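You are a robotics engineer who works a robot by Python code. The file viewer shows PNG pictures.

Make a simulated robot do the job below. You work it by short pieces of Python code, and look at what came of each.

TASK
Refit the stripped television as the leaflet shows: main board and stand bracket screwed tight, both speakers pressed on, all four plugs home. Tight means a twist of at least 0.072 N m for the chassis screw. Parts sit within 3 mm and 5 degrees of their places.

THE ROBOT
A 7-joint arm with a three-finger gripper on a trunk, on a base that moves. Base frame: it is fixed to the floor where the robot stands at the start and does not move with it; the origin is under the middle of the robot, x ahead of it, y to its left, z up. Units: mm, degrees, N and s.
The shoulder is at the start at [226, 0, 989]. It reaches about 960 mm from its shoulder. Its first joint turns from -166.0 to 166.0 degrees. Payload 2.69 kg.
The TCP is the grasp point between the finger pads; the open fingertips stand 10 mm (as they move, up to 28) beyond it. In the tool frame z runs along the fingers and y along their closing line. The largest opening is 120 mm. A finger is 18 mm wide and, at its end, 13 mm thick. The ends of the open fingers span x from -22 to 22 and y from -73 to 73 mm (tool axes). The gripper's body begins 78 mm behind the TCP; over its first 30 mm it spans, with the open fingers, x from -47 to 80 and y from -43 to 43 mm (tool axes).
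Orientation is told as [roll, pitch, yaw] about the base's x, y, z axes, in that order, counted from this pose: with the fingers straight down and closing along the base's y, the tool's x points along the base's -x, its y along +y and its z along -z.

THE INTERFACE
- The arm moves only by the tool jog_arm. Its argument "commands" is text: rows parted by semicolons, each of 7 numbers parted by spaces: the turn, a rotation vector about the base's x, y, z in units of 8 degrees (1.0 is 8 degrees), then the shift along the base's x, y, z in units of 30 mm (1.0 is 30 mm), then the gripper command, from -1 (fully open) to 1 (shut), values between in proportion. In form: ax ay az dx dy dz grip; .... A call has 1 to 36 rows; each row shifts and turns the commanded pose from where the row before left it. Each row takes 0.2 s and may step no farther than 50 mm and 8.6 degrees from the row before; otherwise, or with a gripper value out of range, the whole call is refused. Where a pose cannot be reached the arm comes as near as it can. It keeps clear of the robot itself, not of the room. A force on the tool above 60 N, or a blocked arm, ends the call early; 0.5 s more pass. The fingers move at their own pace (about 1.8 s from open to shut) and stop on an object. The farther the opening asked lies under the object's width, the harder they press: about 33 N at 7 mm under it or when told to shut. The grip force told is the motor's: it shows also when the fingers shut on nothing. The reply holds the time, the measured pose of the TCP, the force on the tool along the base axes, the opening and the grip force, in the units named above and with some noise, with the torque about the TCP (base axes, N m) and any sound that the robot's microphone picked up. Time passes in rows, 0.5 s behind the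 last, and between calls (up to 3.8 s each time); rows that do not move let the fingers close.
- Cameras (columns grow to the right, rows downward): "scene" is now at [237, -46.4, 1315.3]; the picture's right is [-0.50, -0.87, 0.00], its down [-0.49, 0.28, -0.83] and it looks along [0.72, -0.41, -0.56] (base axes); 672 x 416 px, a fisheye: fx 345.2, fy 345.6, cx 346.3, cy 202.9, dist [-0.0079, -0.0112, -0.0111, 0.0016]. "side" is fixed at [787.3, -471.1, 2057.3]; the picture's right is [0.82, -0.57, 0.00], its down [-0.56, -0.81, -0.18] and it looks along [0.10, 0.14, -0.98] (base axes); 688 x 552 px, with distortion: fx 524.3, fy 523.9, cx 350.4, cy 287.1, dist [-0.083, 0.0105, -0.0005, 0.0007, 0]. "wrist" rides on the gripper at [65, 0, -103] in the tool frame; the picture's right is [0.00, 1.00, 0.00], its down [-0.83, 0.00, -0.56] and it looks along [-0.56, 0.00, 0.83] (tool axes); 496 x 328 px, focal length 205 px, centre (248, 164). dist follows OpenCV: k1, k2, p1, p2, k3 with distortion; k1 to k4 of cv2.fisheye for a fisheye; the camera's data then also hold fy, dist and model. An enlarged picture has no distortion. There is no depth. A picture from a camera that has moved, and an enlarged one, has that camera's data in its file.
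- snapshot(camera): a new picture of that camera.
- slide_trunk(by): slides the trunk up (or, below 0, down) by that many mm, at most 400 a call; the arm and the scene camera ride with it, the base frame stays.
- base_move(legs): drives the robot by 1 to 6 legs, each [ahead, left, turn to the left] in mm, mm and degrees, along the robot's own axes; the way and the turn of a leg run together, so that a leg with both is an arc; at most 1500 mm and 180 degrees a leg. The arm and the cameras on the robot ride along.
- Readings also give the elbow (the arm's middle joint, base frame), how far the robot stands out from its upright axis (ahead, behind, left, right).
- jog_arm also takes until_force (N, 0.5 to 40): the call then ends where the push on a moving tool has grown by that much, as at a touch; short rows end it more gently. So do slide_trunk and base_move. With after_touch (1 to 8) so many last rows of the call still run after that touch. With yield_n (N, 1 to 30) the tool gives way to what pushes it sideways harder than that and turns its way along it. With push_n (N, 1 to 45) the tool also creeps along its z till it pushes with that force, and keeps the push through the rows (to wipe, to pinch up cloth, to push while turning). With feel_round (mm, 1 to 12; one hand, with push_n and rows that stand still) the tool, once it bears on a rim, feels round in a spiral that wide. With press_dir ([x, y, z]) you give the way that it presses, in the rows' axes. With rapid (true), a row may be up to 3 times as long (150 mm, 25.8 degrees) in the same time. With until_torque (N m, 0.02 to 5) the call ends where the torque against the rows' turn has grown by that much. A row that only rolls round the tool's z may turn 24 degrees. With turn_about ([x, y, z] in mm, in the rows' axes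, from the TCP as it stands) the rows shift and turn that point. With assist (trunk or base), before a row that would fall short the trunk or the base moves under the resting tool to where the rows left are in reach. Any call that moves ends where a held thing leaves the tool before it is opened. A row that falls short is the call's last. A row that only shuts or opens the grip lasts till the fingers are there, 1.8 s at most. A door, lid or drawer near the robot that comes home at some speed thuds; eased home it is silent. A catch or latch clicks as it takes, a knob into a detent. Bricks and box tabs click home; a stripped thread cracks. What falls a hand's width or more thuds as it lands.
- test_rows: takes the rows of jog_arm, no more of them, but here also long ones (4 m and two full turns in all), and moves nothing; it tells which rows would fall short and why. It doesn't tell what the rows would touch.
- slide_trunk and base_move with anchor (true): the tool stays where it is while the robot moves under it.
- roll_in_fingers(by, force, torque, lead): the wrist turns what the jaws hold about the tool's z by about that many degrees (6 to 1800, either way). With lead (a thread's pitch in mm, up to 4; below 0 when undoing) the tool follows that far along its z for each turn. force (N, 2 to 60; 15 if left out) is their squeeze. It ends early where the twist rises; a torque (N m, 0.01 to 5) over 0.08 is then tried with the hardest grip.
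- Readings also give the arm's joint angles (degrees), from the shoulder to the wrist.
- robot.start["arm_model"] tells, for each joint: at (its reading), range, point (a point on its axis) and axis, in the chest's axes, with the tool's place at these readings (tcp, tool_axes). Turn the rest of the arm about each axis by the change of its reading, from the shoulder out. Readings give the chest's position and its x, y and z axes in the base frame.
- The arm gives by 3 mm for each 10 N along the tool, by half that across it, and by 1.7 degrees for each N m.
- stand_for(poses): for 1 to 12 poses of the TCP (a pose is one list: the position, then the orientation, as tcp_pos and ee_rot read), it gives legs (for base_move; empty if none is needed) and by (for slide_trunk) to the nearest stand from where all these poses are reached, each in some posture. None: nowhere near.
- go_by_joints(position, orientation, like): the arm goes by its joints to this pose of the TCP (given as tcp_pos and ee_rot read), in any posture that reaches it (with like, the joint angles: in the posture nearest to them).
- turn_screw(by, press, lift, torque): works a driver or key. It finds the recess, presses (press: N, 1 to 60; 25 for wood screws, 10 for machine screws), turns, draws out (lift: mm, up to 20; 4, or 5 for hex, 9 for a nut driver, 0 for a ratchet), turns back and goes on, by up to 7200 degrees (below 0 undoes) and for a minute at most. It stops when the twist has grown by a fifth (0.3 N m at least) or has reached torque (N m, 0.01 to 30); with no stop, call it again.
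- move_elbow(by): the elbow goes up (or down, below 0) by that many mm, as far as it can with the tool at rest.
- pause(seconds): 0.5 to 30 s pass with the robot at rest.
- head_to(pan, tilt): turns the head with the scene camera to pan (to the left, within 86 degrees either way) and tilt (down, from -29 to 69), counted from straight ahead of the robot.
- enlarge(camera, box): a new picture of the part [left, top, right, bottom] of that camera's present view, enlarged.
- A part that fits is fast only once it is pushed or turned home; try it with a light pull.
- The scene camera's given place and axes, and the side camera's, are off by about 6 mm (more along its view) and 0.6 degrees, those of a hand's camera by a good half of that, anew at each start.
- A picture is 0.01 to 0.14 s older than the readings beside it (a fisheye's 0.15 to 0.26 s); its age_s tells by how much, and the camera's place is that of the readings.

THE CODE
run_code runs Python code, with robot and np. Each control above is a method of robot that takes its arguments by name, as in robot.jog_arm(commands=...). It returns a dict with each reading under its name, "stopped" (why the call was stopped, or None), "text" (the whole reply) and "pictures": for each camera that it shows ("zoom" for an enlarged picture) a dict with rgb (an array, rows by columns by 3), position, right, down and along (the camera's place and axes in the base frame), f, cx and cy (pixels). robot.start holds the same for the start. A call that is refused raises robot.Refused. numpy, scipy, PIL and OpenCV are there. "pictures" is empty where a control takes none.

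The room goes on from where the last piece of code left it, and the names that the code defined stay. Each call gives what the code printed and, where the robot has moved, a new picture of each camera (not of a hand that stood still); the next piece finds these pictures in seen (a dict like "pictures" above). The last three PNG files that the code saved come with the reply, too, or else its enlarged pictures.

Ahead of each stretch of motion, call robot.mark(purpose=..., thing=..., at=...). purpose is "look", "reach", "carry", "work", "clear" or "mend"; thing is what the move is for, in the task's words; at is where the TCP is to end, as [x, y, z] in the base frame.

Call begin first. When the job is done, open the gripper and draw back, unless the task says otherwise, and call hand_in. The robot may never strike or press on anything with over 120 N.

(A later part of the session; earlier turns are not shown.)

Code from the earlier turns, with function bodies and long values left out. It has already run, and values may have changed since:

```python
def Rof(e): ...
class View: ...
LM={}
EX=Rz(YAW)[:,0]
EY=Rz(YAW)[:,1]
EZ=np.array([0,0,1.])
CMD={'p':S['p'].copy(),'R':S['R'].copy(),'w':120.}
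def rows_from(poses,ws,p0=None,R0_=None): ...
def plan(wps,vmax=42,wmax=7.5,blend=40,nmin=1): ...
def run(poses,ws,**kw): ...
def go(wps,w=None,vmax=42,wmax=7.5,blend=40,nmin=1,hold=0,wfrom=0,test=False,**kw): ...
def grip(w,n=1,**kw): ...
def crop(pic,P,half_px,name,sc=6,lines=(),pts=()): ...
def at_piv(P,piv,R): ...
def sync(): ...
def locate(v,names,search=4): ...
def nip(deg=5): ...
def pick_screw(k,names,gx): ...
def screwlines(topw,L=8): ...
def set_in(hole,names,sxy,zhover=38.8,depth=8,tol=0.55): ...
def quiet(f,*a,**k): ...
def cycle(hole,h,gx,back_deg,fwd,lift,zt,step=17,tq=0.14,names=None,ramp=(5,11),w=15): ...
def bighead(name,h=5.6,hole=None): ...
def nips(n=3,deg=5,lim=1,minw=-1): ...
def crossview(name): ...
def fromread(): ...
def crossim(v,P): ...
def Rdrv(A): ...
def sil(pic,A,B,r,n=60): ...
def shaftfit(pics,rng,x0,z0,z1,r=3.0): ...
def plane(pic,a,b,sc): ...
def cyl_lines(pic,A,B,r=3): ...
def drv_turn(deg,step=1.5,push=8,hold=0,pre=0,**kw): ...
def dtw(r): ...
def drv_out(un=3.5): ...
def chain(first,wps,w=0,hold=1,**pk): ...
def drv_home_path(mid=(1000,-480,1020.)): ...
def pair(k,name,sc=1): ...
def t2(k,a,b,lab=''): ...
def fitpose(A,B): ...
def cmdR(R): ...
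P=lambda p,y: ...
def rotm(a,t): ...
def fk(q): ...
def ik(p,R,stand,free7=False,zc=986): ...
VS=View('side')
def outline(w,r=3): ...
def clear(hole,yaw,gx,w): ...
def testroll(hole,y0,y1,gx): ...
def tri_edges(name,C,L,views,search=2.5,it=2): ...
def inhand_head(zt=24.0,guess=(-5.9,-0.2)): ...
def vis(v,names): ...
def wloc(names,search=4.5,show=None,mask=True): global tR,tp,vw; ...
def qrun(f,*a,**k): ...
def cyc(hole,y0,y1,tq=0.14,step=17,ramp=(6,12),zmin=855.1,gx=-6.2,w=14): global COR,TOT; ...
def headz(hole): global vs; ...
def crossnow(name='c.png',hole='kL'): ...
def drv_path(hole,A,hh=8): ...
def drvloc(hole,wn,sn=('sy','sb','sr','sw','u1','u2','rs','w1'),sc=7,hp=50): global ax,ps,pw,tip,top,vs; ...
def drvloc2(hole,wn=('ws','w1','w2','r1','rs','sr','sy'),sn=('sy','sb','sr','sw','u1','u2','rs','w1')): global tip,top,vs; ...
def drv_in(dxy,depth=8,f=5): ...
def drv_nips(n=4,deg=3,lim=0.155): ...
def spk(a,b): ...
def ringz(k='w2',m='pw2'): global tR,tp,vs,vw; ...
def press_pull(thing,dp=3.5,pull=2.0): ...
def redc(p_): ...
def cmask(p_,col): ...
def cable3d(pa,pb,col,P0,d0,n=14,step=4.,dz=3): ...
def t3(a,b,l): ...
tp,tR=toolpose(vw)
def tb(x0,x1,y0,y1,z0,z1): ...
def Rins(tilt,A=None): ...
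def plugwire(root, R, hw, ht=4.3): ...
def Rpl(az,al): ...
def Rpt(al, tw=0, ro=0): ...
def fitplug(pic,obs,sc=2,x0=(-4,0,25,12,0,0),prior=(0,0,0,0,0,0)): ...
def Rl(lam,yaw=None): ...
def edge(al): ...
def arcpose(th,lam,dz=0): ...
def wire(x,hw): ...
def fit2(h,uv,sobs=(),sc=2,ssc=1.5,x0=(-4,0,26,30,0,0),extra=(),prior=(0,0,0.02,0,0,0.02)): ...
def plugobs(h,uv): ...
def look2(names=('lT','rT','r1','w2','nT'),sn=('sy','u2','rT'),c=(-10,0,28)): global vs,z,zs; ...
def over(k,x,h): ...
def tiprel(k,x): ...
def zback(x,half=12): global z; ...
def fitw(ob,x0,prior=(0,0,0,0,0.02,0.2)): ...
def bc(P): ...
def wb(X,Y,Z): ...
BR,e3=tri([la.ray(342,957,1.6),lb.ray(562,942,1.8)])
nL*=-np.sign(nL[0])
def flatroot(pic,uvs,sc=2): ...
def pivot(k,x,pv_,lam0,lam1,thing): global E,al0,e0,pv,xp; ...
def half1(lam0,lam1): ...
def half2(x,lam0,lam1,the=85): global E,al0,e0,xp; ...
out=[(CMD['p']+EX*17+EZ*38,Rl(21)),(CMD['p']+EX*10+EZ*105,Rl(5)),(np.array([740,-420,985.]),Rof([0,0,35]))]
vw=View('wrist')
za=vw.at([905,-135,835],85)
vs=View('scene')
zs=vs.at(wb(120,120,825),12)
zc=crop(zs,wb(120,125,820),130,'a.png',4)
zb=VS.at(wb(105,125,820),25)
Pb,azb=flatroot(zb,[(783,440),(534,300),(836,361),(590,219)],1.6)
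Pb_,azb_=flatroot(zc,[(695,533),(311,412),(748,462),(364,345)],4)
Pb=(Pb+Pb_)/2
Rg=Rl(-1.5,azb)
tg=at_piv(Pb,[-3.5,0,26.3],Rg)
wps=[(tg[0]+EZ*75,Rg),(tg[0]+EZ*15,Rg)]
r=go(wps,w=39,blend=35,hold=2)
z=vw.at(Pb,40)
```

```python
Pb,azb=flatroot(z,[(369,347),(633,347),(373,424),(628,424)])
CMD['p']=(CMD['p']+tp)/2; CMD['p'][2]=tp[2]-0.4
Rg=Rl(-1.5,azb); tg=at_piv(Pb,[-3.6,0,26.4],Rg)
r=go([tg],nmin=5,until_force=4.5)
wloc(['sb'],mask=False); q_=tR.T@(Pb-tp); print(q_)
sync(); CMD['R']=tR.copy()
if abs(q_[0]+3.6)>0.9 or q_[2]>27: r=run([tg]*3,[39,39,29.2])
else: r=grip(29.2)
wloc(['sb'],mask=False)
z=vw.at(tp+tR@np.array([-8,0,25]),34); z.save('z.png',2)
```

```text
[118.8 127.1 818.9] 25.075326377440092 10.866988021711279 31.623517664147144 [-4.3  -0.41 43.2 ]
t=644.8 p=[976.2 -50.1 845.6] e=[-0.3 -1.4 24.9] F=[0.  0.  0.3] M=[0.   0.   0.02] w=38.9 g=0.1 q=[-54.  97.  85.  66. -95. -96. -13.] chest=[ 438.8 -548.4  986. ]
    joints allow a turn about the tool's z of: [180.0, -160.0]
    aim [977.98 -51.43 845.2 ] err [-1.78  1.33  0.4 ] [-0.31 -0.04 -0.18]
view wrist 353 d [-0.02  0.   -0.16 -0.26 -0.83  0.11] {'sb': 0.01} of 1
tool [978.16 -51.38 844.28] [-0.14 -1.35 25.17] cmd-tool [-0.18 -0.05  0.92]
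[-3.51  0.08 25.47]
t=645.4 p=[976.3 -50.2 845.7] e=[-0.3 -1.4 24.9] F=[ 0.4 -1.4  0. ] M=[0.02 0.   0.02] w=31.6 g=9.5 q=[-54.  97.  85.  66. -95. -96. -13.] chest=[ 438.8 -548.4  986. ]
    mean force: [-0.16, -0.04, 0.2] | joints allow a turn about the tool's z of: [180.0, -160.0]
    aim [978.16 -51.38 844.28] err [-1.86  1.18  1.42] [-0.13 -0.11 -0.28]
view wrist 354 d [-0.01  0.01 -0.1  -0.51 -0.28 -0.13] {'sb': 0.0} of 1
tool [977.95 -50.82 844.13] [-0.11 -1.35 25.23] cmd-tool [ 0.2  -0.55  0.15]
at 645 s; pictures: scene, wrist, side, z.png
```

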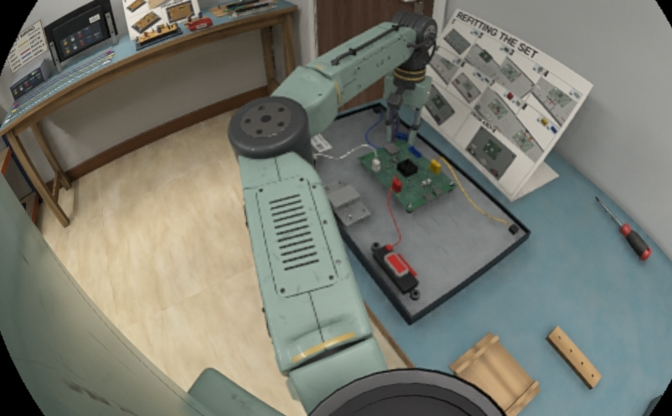

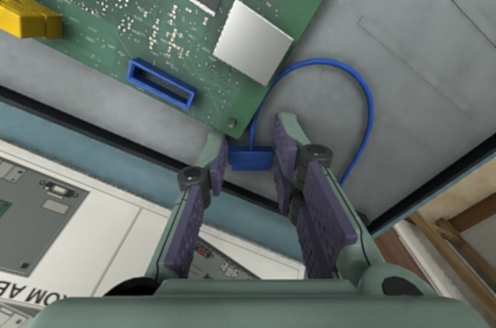

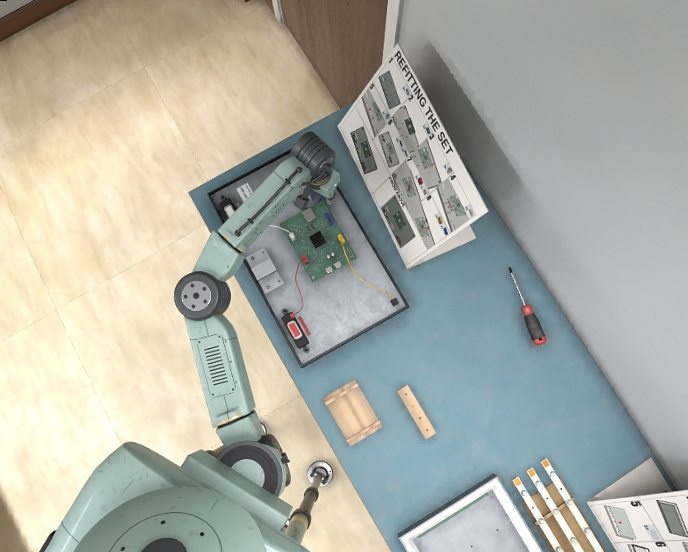

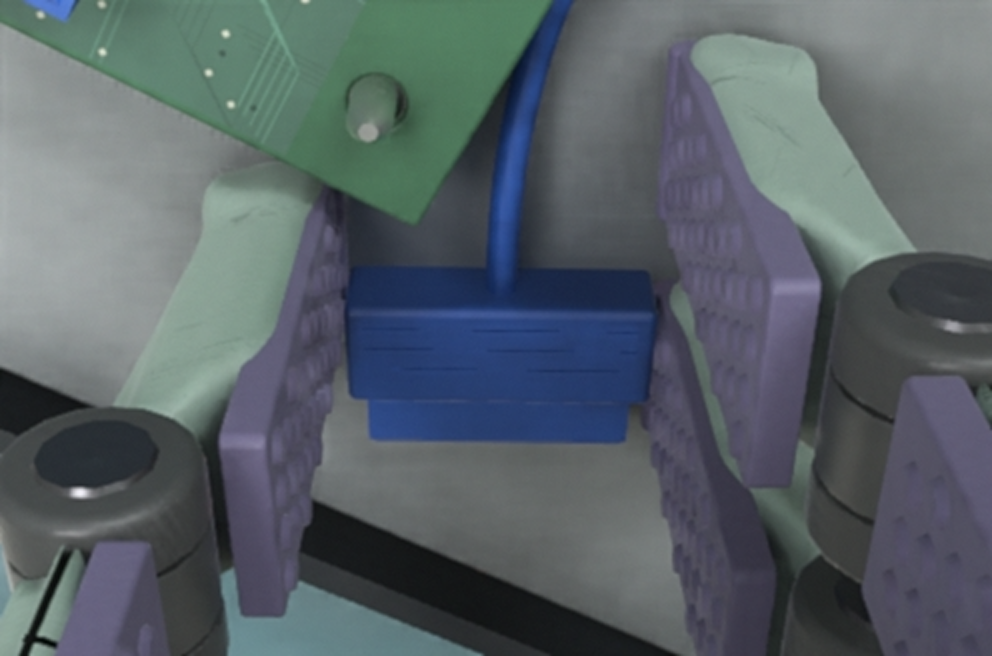

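```python
x2=fit2(15.9,[(346,309),(656,313),(350,267),(651,270),(349,399),(648,403),None,None],x0=(-3.5,0,26.1,1.5,0,0),prior=(0,0,1,0.3,0,0.2))
sync(); CMD['R']=tR.copy(); CMD['p'][2]+=0.6
xp=x2.copy(); e0=xp[:3]+Rpt(*xp[3:])@[19.3,0,2.8]
E=LM['sb']-EX*5.2+EY*2.7-EZ*3.7
pre=at_piv(E-EX*4+EZ*5.5,e0,Rl(36))
mid=at_piv(E-EX*4+EY*12+EZ*17,e0,Rl(33))
wps=[(CMD['p']+EZ*42+EY*8,CMD['R']),mid,pre]
go(wps,vmax=18,wmax=5.5,blend=14,test=True)
robot.mark(purpose='mend',thing='blue plug, carry it back to its socket',at=[float(x) for x in pre[0]])
r=go(wps,vmax=18,wmax=5.5,blend=14,hold=2)
wloc(['sb','u2','nT','u1'],mask=False); print('edge',bc(tp+tR@e0),bc(LM['sb']))
z=vw.at(tp+tR@np.array([-14,0,25]),32); z.save('z.png',2,pts=[tp+tR@e0])
```

```text
plug root [-3.32  0.14 26.26] al,tw,ro [ 2.04  1.04 -0.05] rms 0.37 edge [999.76 -40.85 820.72]
14 every row is in reach
t=648.7 p=[ 944.4 -106.9  872.5] e=[-0.1 36.1 -4.9] F=[0.  0.1 0.1] M=[ 0.   -0.03 -0.01] w=31.6 g=9.5 q=[ -32.  111.  121.   52. -114. -115.   21.] chest=[ 437.7 -549.2  985.9]
    mean force: [0.02, 0.54, -0.5] | joints allow a turn about the tool's z of: [150.0, -200.0]
    aim [ 944.77 -106.77  871.41] err [-0.37 -0.13  1.09] [-0.07  0.11 -0.34]
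view wrist 355 d [-0.05 -0.13 -0.05  0.72 -0.52  0.82] {'sb': 0.04, 'u2': 0.19, 'nT': 0.15, 'u1': 0.03} of 4
tool [ 945.09 -107.27  871.97] [ 0.24 35.88 -4.64] cmd-tool [-0.32  0.5  -0.56]
edge [ 90.9  66.6 839.1] [ 99.7  64.3 836.7]
at 649 s; pictures: scene, wrist, side, z.png
```

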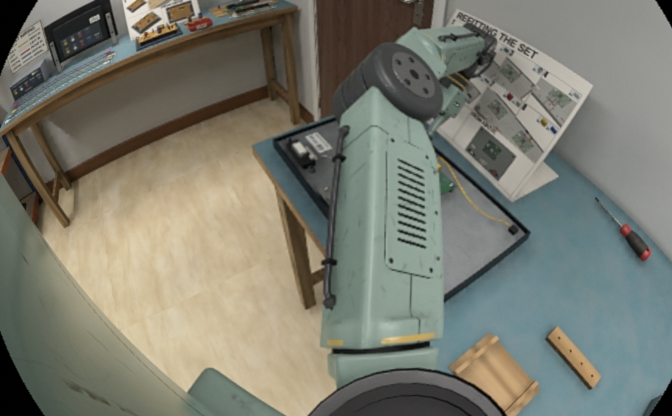

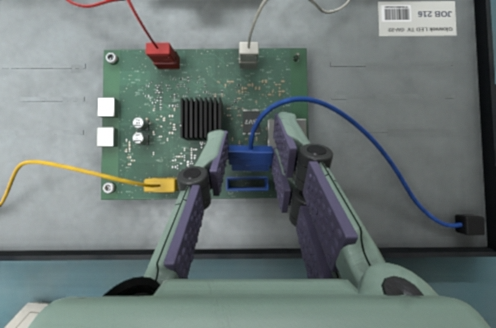

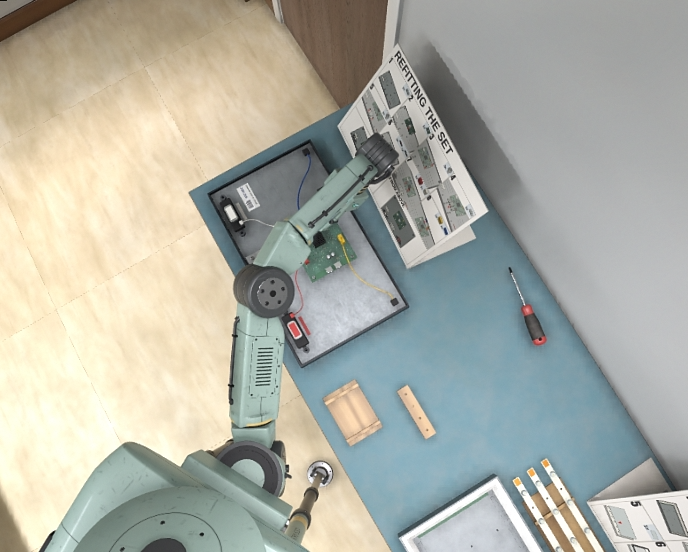

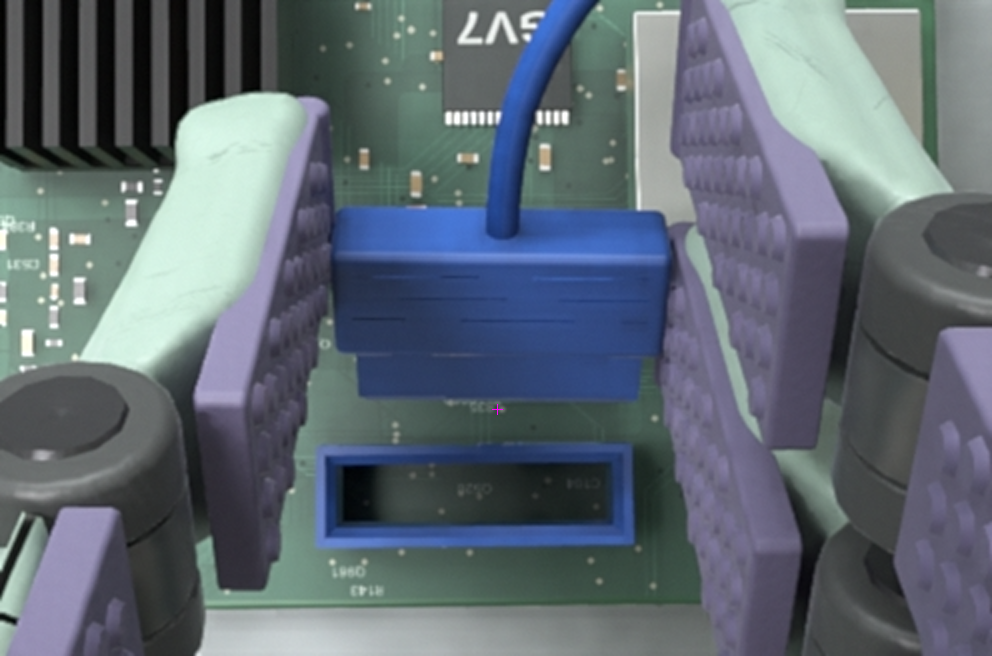

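```python
pv=np.array([-5.3,0,25.2]); al0=xp[3]
sync(); CMD['R']=tR.copy()
E=LM['sb']-EX*4.8+EY*3-EZ*3.5
poses=half1(36,35.5); poses=[(poses[0][0]-EX*0.8+EZ*2,poses[0][1])]+poses
robot.mark(purpose='mend',thing='blue plug, turn it nose down against its socket',at=[float(x) for x in arcpose(90,33)[0]])
r=run(poses,[CMD['w']]*len(poses),until_force=11.5)
wloc(['sb','u1','u2','nT'],mask=False)
z=vw.at(tp+tR@np.array([-12,0,26]),30); z.save('z.png',2)
```

```text
t=650.8 p=[ 952.4 -106.   870.7] e=[-0.3 36.5 -4.4] F=[-7.4  0.1  0.8] M=[0.07 0.21 0.03] w=31.6 g=9.8 q=[ -28.  110.  124.   46. -115. -116.   23.] chest=[ 437.4 -549.3  985.6]
    joints allow a turn about the tool's z of: [150.0, -200.0]
    aim [ 956.09 -107.36  870.09] err [-3.69  1.36  0.61] [-0.16  1.02  0.28]
view wrist 356 d [-0.02 -0.08  0.02 -1.21 -0.05 -0.08] {'sb': 0.03, 'u1': 0.05, 'u2': 0.19, 'nT': 0.14} of 4
tool [ 953.32 -106.45  870.72] [-0.17 36.29 -4.09] cmd-tool [ 2.77 -0.92 -0.63]
at 651 s; pictures: scene, wrist, side, z.png
```

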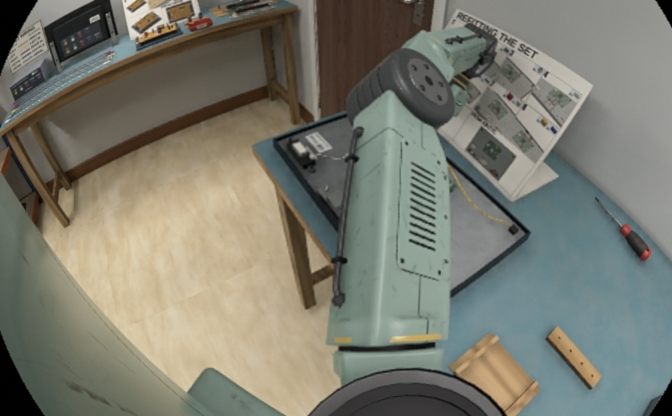

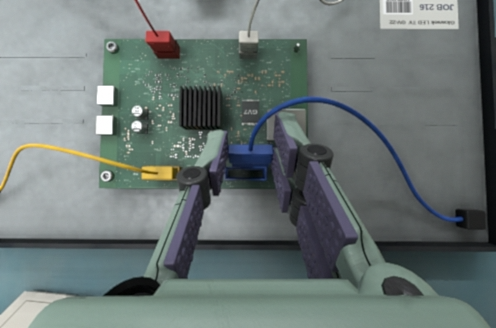

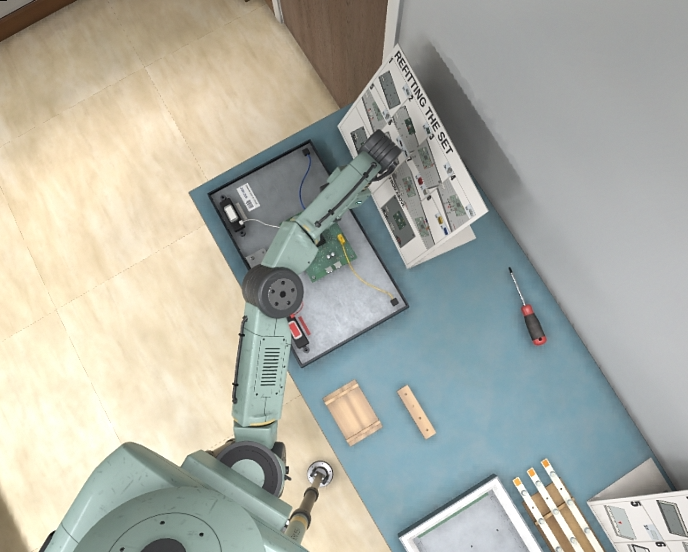

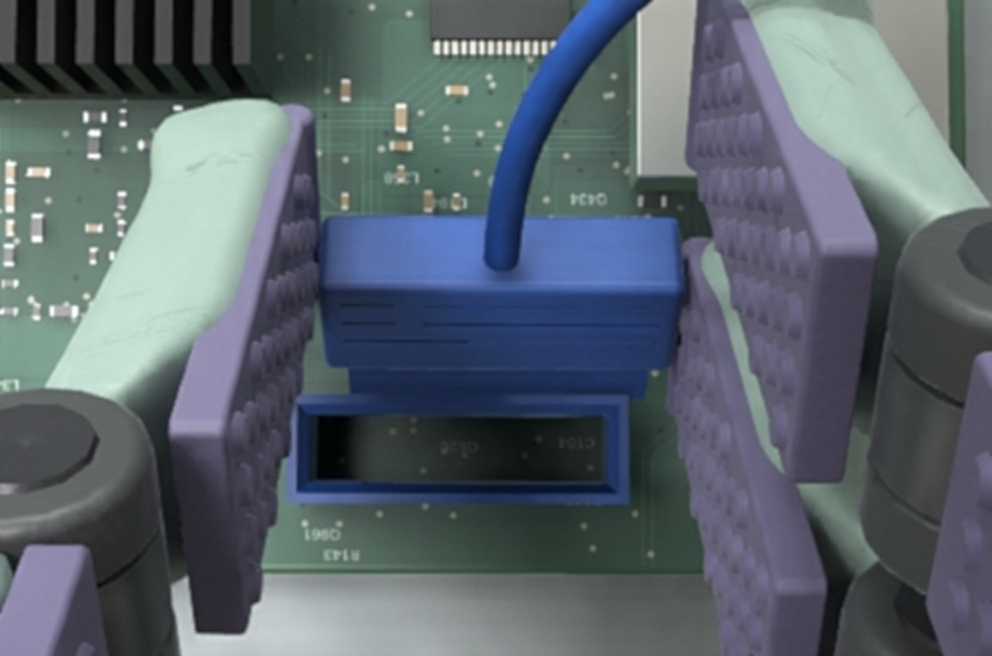

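```python
x2=fit2(15.9,[(319,286),(683,288),(323,216),(680,218),(326,368),(673,369),None,None],x0=(-3.4,0,26.0,20,0,0),prior=(0,0,0.3,0,0,0.1))
poses=half2(x2,35.5,33,85)
t=robot.test_rows(commands=rows_from(poses,[CMD['w']]*len(poses)))['text']; print(t)
if 'every row' in t: r=run(poses,[CMD['w']]*len(poses))
wloc(['u1','u2','nT'],mask=False)
zback(np.array([-3.6,0,25.5]),16)
```

```text
plug root [-3.54  0.09 26.18] al,tw,ro [20.09  0.42 -0.26] rms 0.24 edge [ 954.24 -106.64  832.53]
edge z 833.0050477892432
every row is in reach
t=653.2 p=[ 961.6 -107.5  881.8] e=[-0.5 33.4 -4.7] F=[0.1 0.3 0.6] M=[ 0.01 -0.03 -0.02] w=31.6 g=10.9 q=[ -29.  111.  122.   46. -115. -115.   23.] chest=[ 437.8 -549.3  985.5]
    joints allow a turn about the tool's z of: [150.0, -200.0]
    aim [ 960.91 -107.74  881.01] err [0.69 0.24 0.79] [-0.38  0.43  0.07]
view wrist 357 d [-0.03 -0.06 -0.16 -0.47 -0.89 -0.58] {'u1': 0.09, 'u2': 0.19, 'nT': 0.1} of 3
tool [ 962.39 -107.95  880.35] [-0.42 33.38 -4.59] cmd-tool [-1.47  0.2   0.66]
at 653 s; pictures: scene, wrist, side, z.png
```

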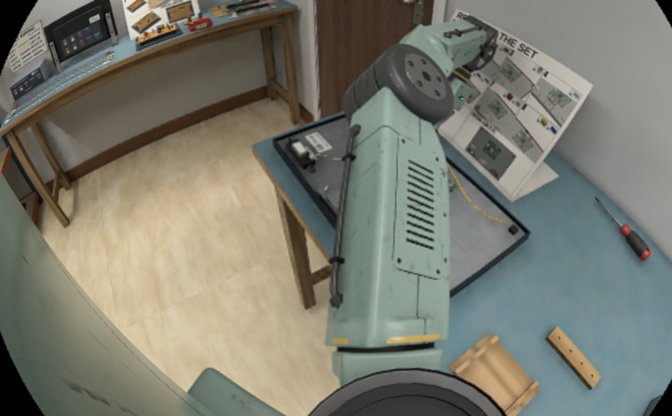

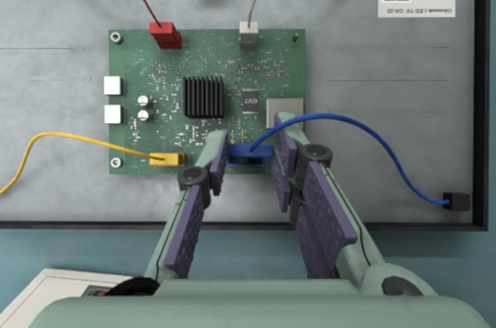

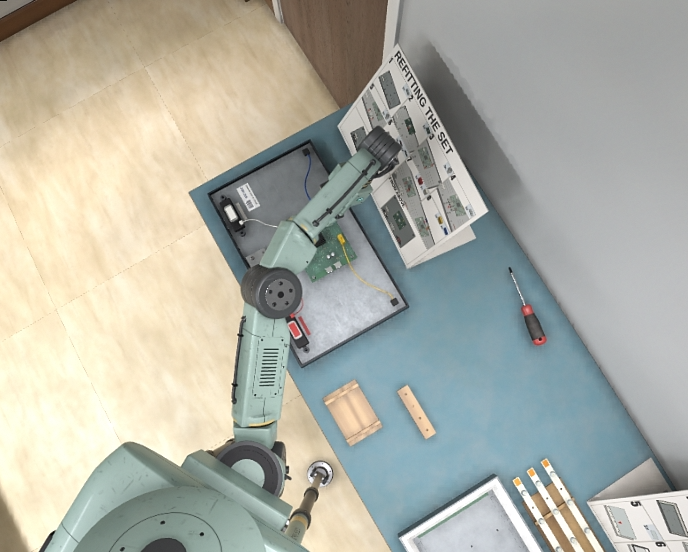

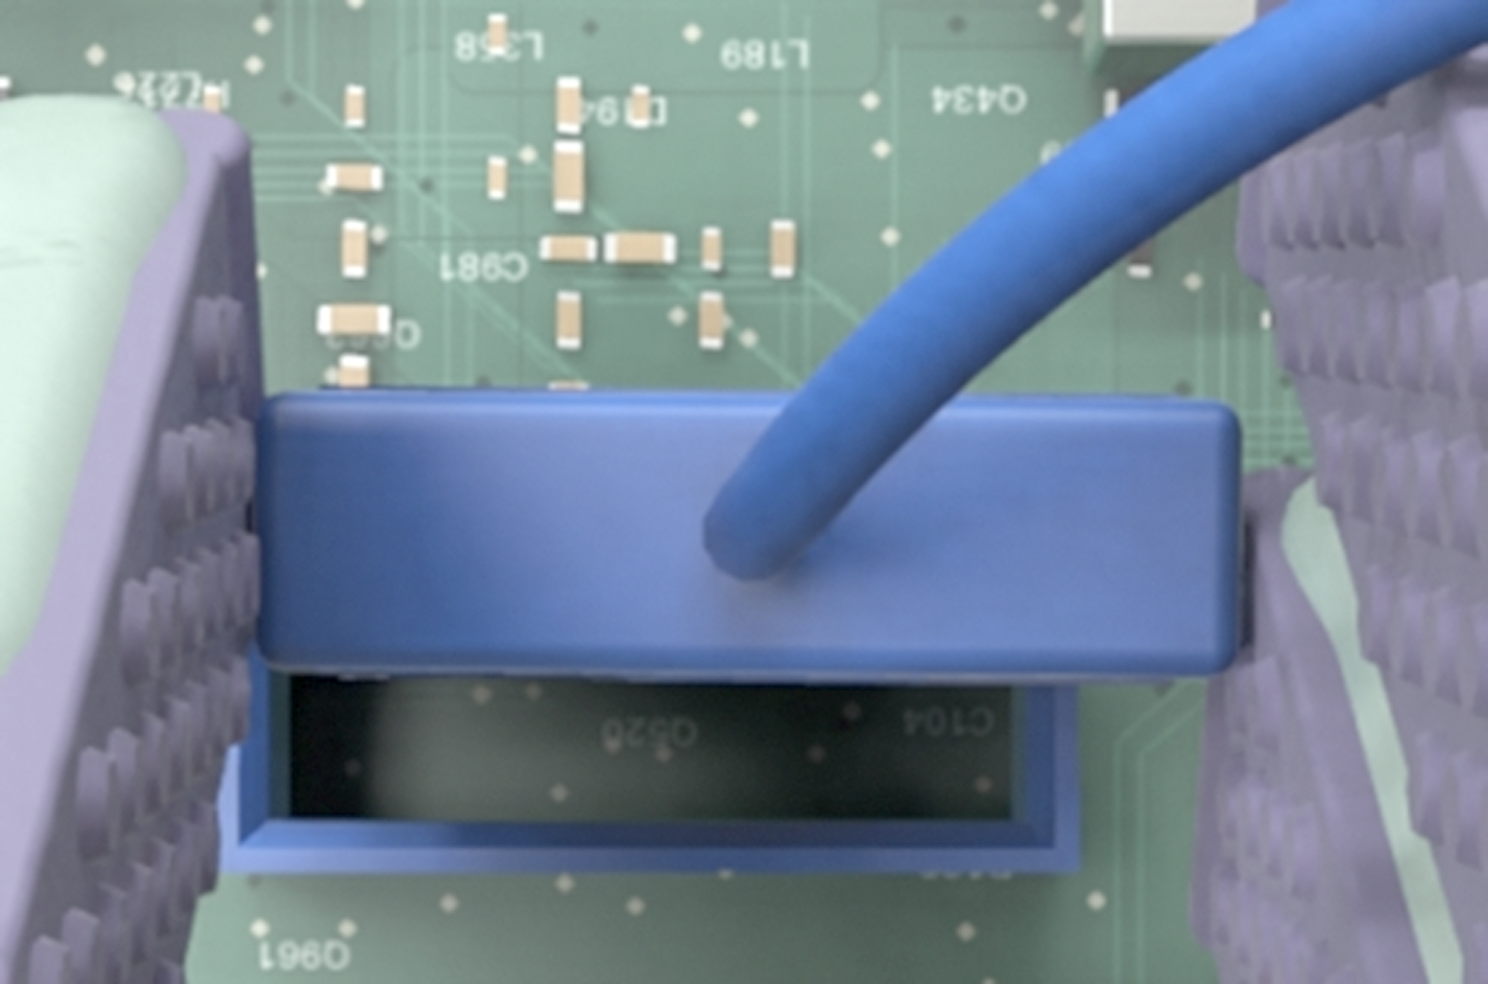

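```python
ex=[((.75,-16,4.5),(254,668)),((.75,16,4.5),(1241,677)),((.75,-16,-4.5),(256,391)),((.75,16,-4.5),(1242,401)),((11.25,-15.25,4.5),(312,670)),((11.25,15.25,4.5),(1180,678))]
xp=fit2(16,[],[],sc=3,extra=ex*4,x0=(-4,0,25.3,59,0,0)); tiprel('sb',xp)
o1=z.onz(238,847,836.73,3)-LM['sb']; o2=z.onz(1055,847,836.73,3)-LM['sb']
cx_=(o1+o2)@EX/2-4.26; cy_=(o1+o2)@EY/2; print('socket seen off by',cx_,cy_,(o2-o1)@EY,(o2-o1)@EX)
assert abs(cx_)<0.9 and abs(cy_)<0.9 and abs(xp[3]-58)<5
sync(); CMD['R']=tR.copy(); CMD['p']-=EX*(cx_+0.4)+EY*cy_
poses=plan([(CMD['p']+EZ*2.2+EX*1,CMD['R']),over('sb',xp,2.5)],blend=1.5,nmin=5)+[over('sb',xp,h) for h in (1.0,-1,-3,-5,-7,-8.5,-10,-11.5,-13,-14.2)]
ws=[29.2]*(len(poses)-5)+[26]*5
t=robot.test_rows(commands=rows_from(poses,ws))['text']; print(t)
if 'every row' in t:
    robot.mark(purpose='mend',thing='blue plug, into the blue socket and press home',at=[float(x) for x in over('sb',xp,-9.5)[0]])
    r=run(poses,ws,until_force=17)
wloc(['u1','u2','nT'],mask=False); tiprel('sb',xp); zback(xp,16)
```

```text
plug root [-3.77  0.1  24.46] al,tw,ro [58.09  0.37 -0.81] rms 0.07 edge [ 954.58 -107.38  837.78]
tip rel socket [-6.54  3.12  1.14] axis [-1.5  0.1] yaw -0.6
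socket seen off by 0.054518860994706486 -0.6052375642610132 30.319286399017354 0.02794210283027028
every row is in reach
t=656.7 p=[ 967.4 -111.3  870.4] e=[-0.5 31.6 -4.1] F=[1.  0.3 7.9] M=[ 0.03  0.03 -0.01] w=31.6 g=19.4 q=[ -30.  110.  120.   48. -115. -113.   21.] chest=[ 437.4 -549.6  985.6]
    joints allow a turn about the tool's z of: [150.0, -190.0] | heard: snap
    aim [ 967.58 -111.27  865.28] err [-0.18 -0.03  5.12] [ 0.04 -0.31 -0.08]
view wrist 358 d [-0.03 -0.08 -0.22  0.13 -1.02 -0.39] {'u1': 0.09, 'u2': 0.18, 'nT': 0.1} of 3
tool [ 967.09 -111.95  870.03] [-0.41 31.54 -4.03] cmd-tool [ 0.49  0.68 -4.75]
tip rel socket [-0.17 -0.6  -9.51] axis [0.4 0.1] yaw -0.1
at 657 s; pictures: scene, wrist, side, z.png
```

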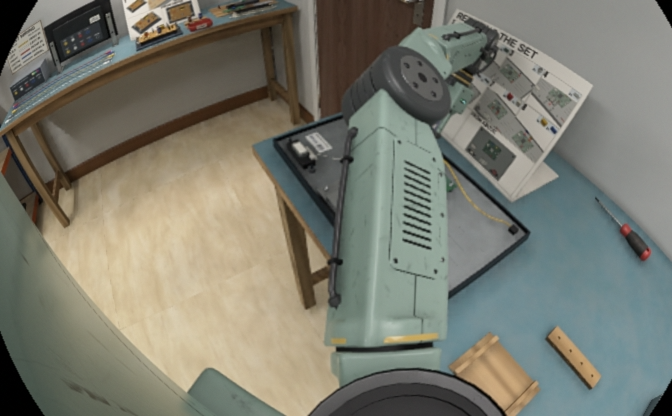

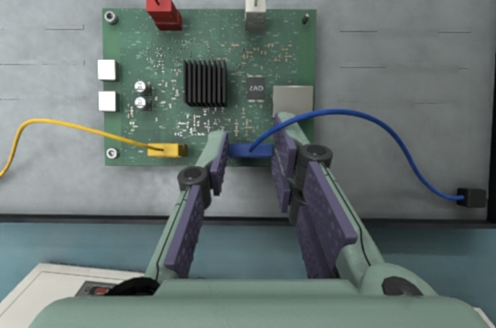

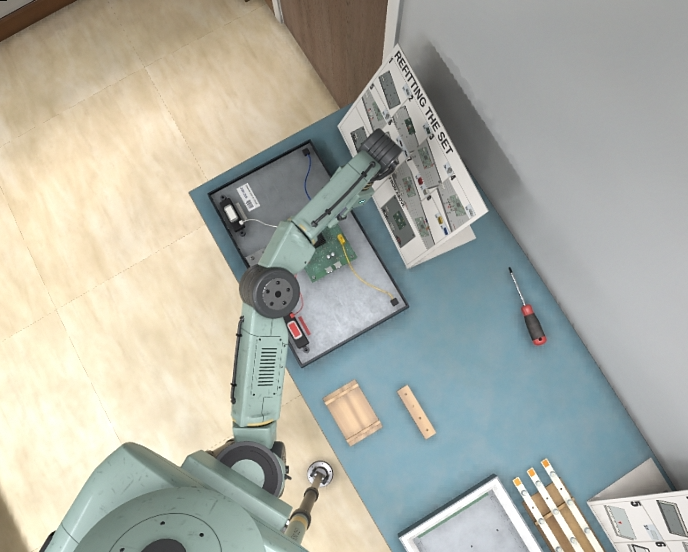

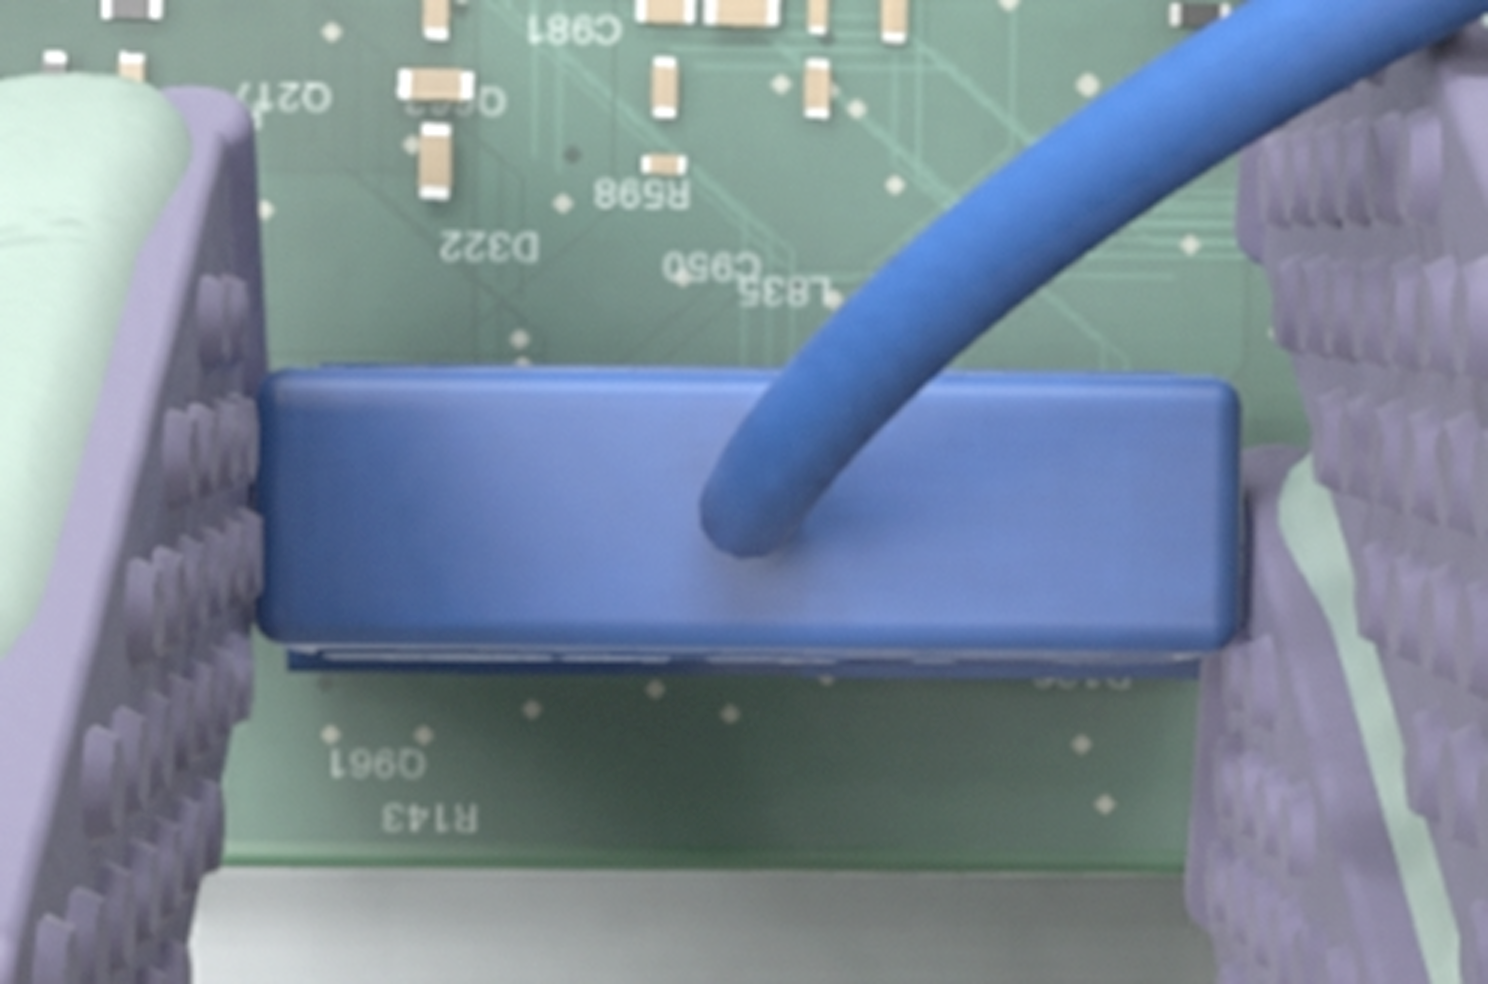

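```python
robot.mark(purpose='work',thing='blue plug, try with a light pull',at=[float(x) for x in CMD['p']+EZ*5.8])
p1=CMD['p'].copy(); R_=CMD['R']
r=run([(p1+EZ*d,R_) for d in(2.2,4,5.0,5.8,5.8,5.8)],[CMD['w']]*6,until_force=12.5)
wloc(['u1','u2','nT'],mask=False); tiprel('sb',xp)
vw.box([235,90,355,170]).save('a.png',2.5)
sv=dict(CMD); sync(); CMD['R']=tR.copy()
o1=(CMD['p']+EX*42+EZ*4,Rl(17)); o2=(CMD['p']+EX*46+EZ*75,Rl(8))
for p_,R_ in(o1,o2): print([round(float((p_+R_@np.array(q)-BR)@nL)) for q in[(-47,-25,-130),(-47,-25,-98),(-28,-43,-78),(-22,30,28),(-9,-33,28),(0,0,-235)]],bc(p_+R_@[22,20,28.3]),bc(p_+R_@[-22,20,28.3]))
go([o1,o2],blend=6,test=True); CMD.update(sv)
```

```text
t=658.0 p=[ 967.2 -111.1  870.5] e=[-0.8 31.4 -4.3] F=[ 2.3 -2.1 -4.7] M=[-0.02 -0.1   0.06] w=31.6 g=19.2 q=[ -30.  111.  122.   48. -117. -112.   21.] chest=[ 438.9 -548.   987.3]
    mean force: [1.76, -1.4, -5.24] | joints allow a turn about the tool's z of: [150.0, -200.0]
    aim [ 967.58 -111.27  871.08] err [-0.38  0.17 -0.58] [-0.23 -0.49 -0.12]
view wrist 359 d [-0.03 -0.06 -0.21  0.05 -0.6   0.06] {'u1': 0.1, 'u2': 0.18, 'nT': 0.09} of 3
tool [ 966.94 -111.9   869.89] [-0.65 31.32 -4.19] cmd-tool [0.64 0.63 1.19]
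tip rel socket [-0.15 -0.7  -9.69] axis [ 0.6 -0.1] yaw -0.1
[82, 75, 87, 73, 82, 154] [121.5  83.8 853.3] [163.6  83.8 840.4]
[136, 124, 133, 103, 110, 221] [129.1  83.8 919.9] [172.7  83.8 913.8]
6 every row is in reach
at 658 s; pictures: scene, wrist, side, a.png
```

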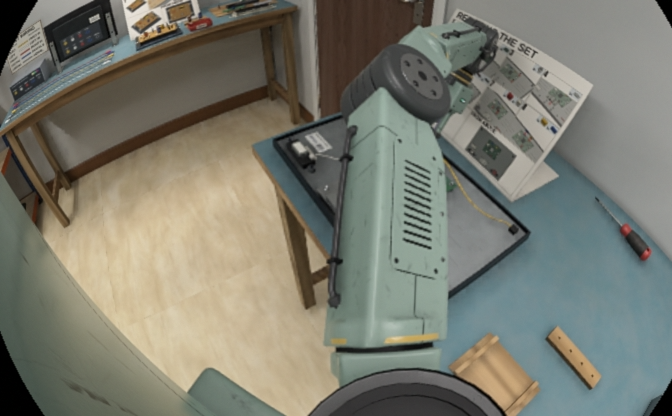

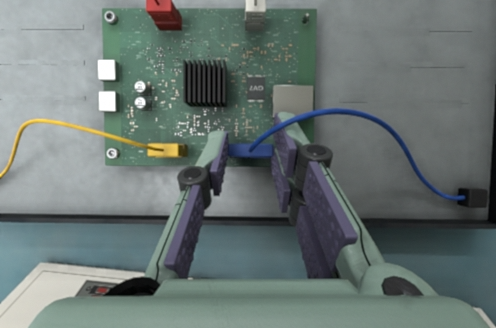

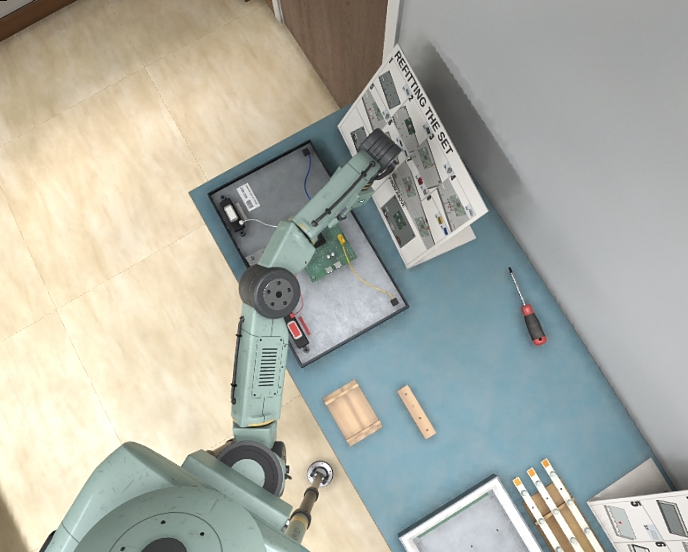

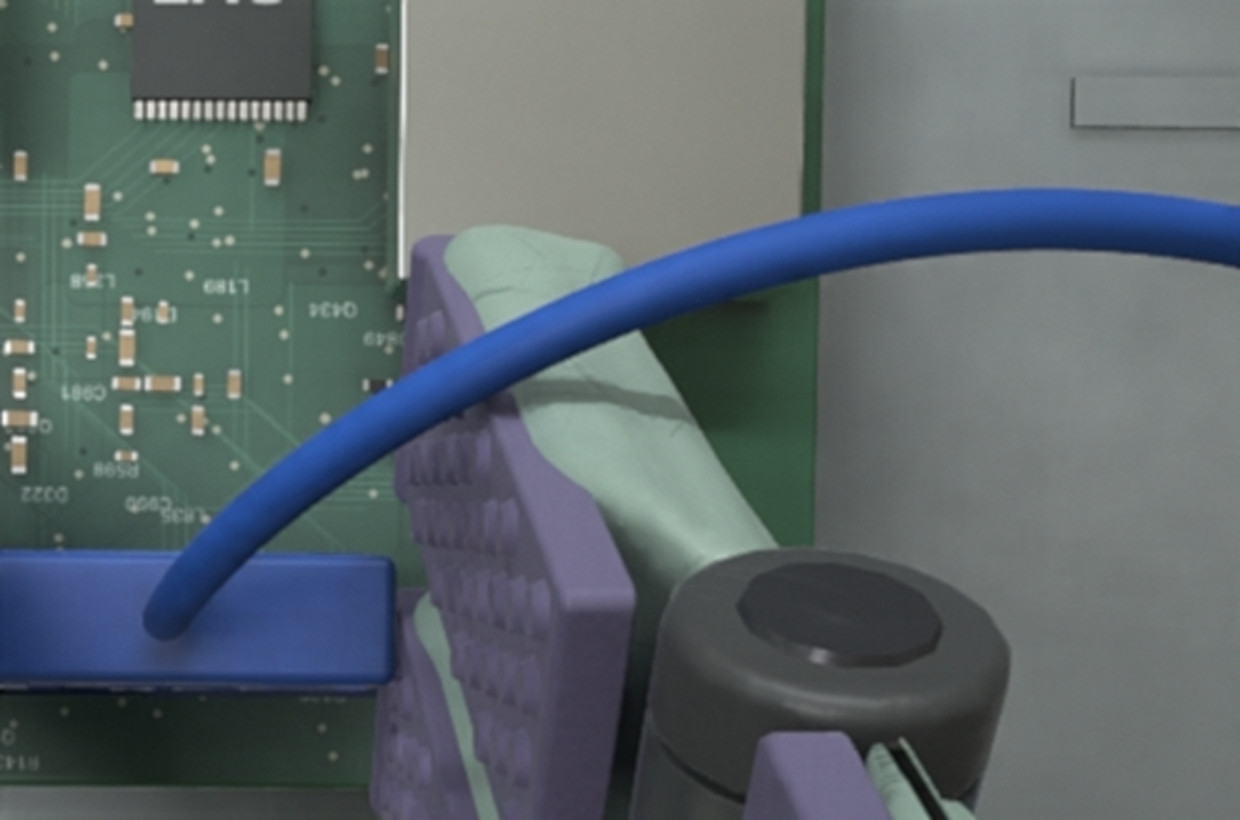

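```python
sync(); CMD['R']=tR.copy()
robot.mark(purpose='clear',thing='blue plug',at=[float(x) for x in o1[0]])
r=run([(CMD['p']-EZ*1,CMD['R'])]*2,[42,42])
r=go([o1],vmax=6,wmax=2.5,until_force=3.5)
wloc(['sb'][:0]+['u1','c1'],mask=False) if False else None
vw=View('wrist'); vw.box([150,20,390,180]).save('a.png',2.5)
```

```text
t=658.7 p=[ 966.1 -111.5  872.4] e=[-0.4 31.8 -4.1] F=[ 0.2 -0.9  0.1] M=[-0.02 -0.03  0.  ] w=42.1 g=0.1 q=[ -29.  111.  122.   48. -116. -113.   21.] chest=[ 438.6 -548.   987.5]
    joints allow a turn about the tool's z of: [150.0, -200.0]
    aim [ 966.94 -111.9   868.89] err [-0.84  0.4   3.51] [ 0.25  0.46 -0.04]
t=661.2 p=[1007.4 -114.4  877.5] e=[ 0.1 17.5 -4.5] F=[-0.1  0.2 -0.1] M=[-0.04 -0.01  0.  ] w=42.1 g=0.1 q=[ -33.  112.  116.   51. -117. -103.   18.] chest=[ 438.6 -548.1  987.4]
    joints allow a turn about the tool's z of: [150.0, -190.0]
    aim [1008.81 -115.2   873.89] err [-1.41  0.8   3.61] [ 0.13  0.49 -0.03]
at 661 s; pictures: scene, wrist, side, a.png
```

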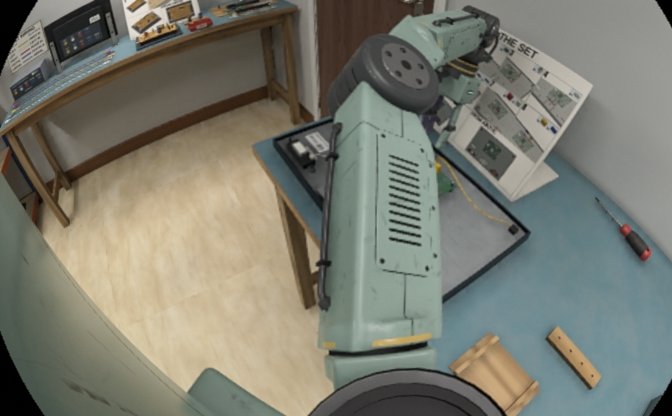

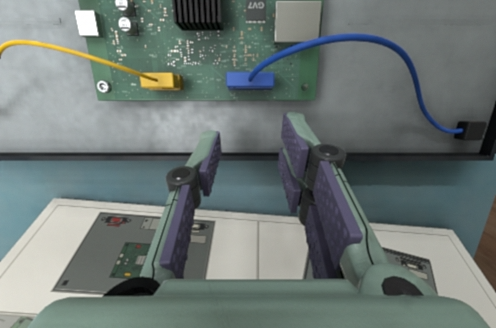

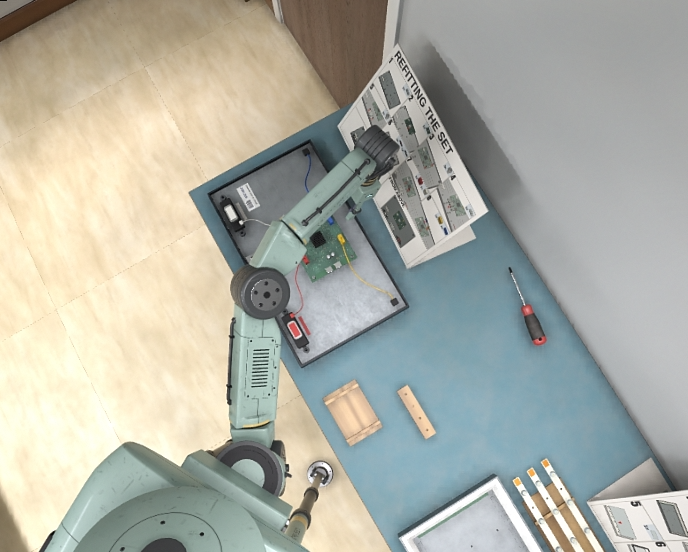

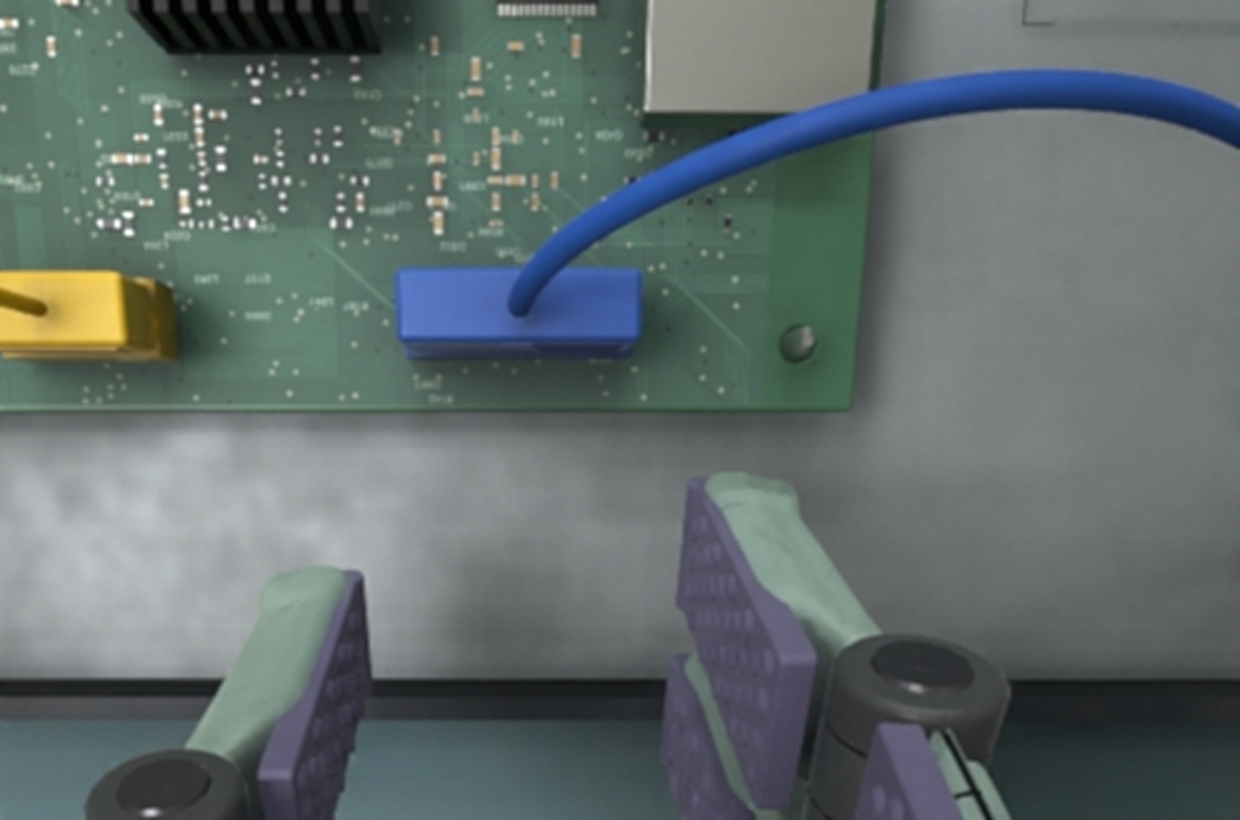

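```python
out=[(CMD['p']+EZ*110,Rl(4)),(np.array([740,-420,990.]),Rof([0,0,10]))]
go(out,vmax=32,blend=30,test=True)
robot.mark(purpose='clear',thing='blue plug',at=[740.,-420.,990.])
r=go(out,w=120,wfrom=7,vmax=30,wmax=6,blend=30,hold=1)
print('heard' in r['text'])
zb=VS.at([880,-140,820],270); zb.save('b.png',1.8)
vs=View('scene'); locate(vs,['nT','u2','u1','rT','lT']); zs=vs.at([900,-140,835],90)
Rw=np.array([-EZ,EY,EX]).T
zs.save('a.png',2)
zs.save('c.png',2,lines=[plugwire(LM[k]+EZ*11.7,Rw,h,4.5)[0] for k,h in[('sr',9),('sw',7),('sy',11),('sb',16)]])
```

```text
19 every row is in reach
t=665.5 p=[ 739.7 -418.7  992.1] e=[ 0.   0.3 10. ] F=[ 0.4 -0.7 -0.4] M=[0.01 0.04 0.02] w=120.2 g=0.1 q=[ -79.  114.   48.  136. -137.  -98.  -54.] chest=[ 439.  -549.   987.2]
    joints allow a turn about the tool's z of: [240.0, 0.0]
    aim [ 740. -420.  990.] err [-0.3  1.3  2.1] [-0.05  0.3  -0.  ]
False
view scene 361 d [ 0.01 -0.14 -0.02  1.53  0.8  -0.36] {'u2': 0.06, 'u1': 0.04, 'rT': 0.02, 'lT': 0.02} of 5
at 666 s; pictures: scene, wrist, side, b.png, a.png, c.png
```

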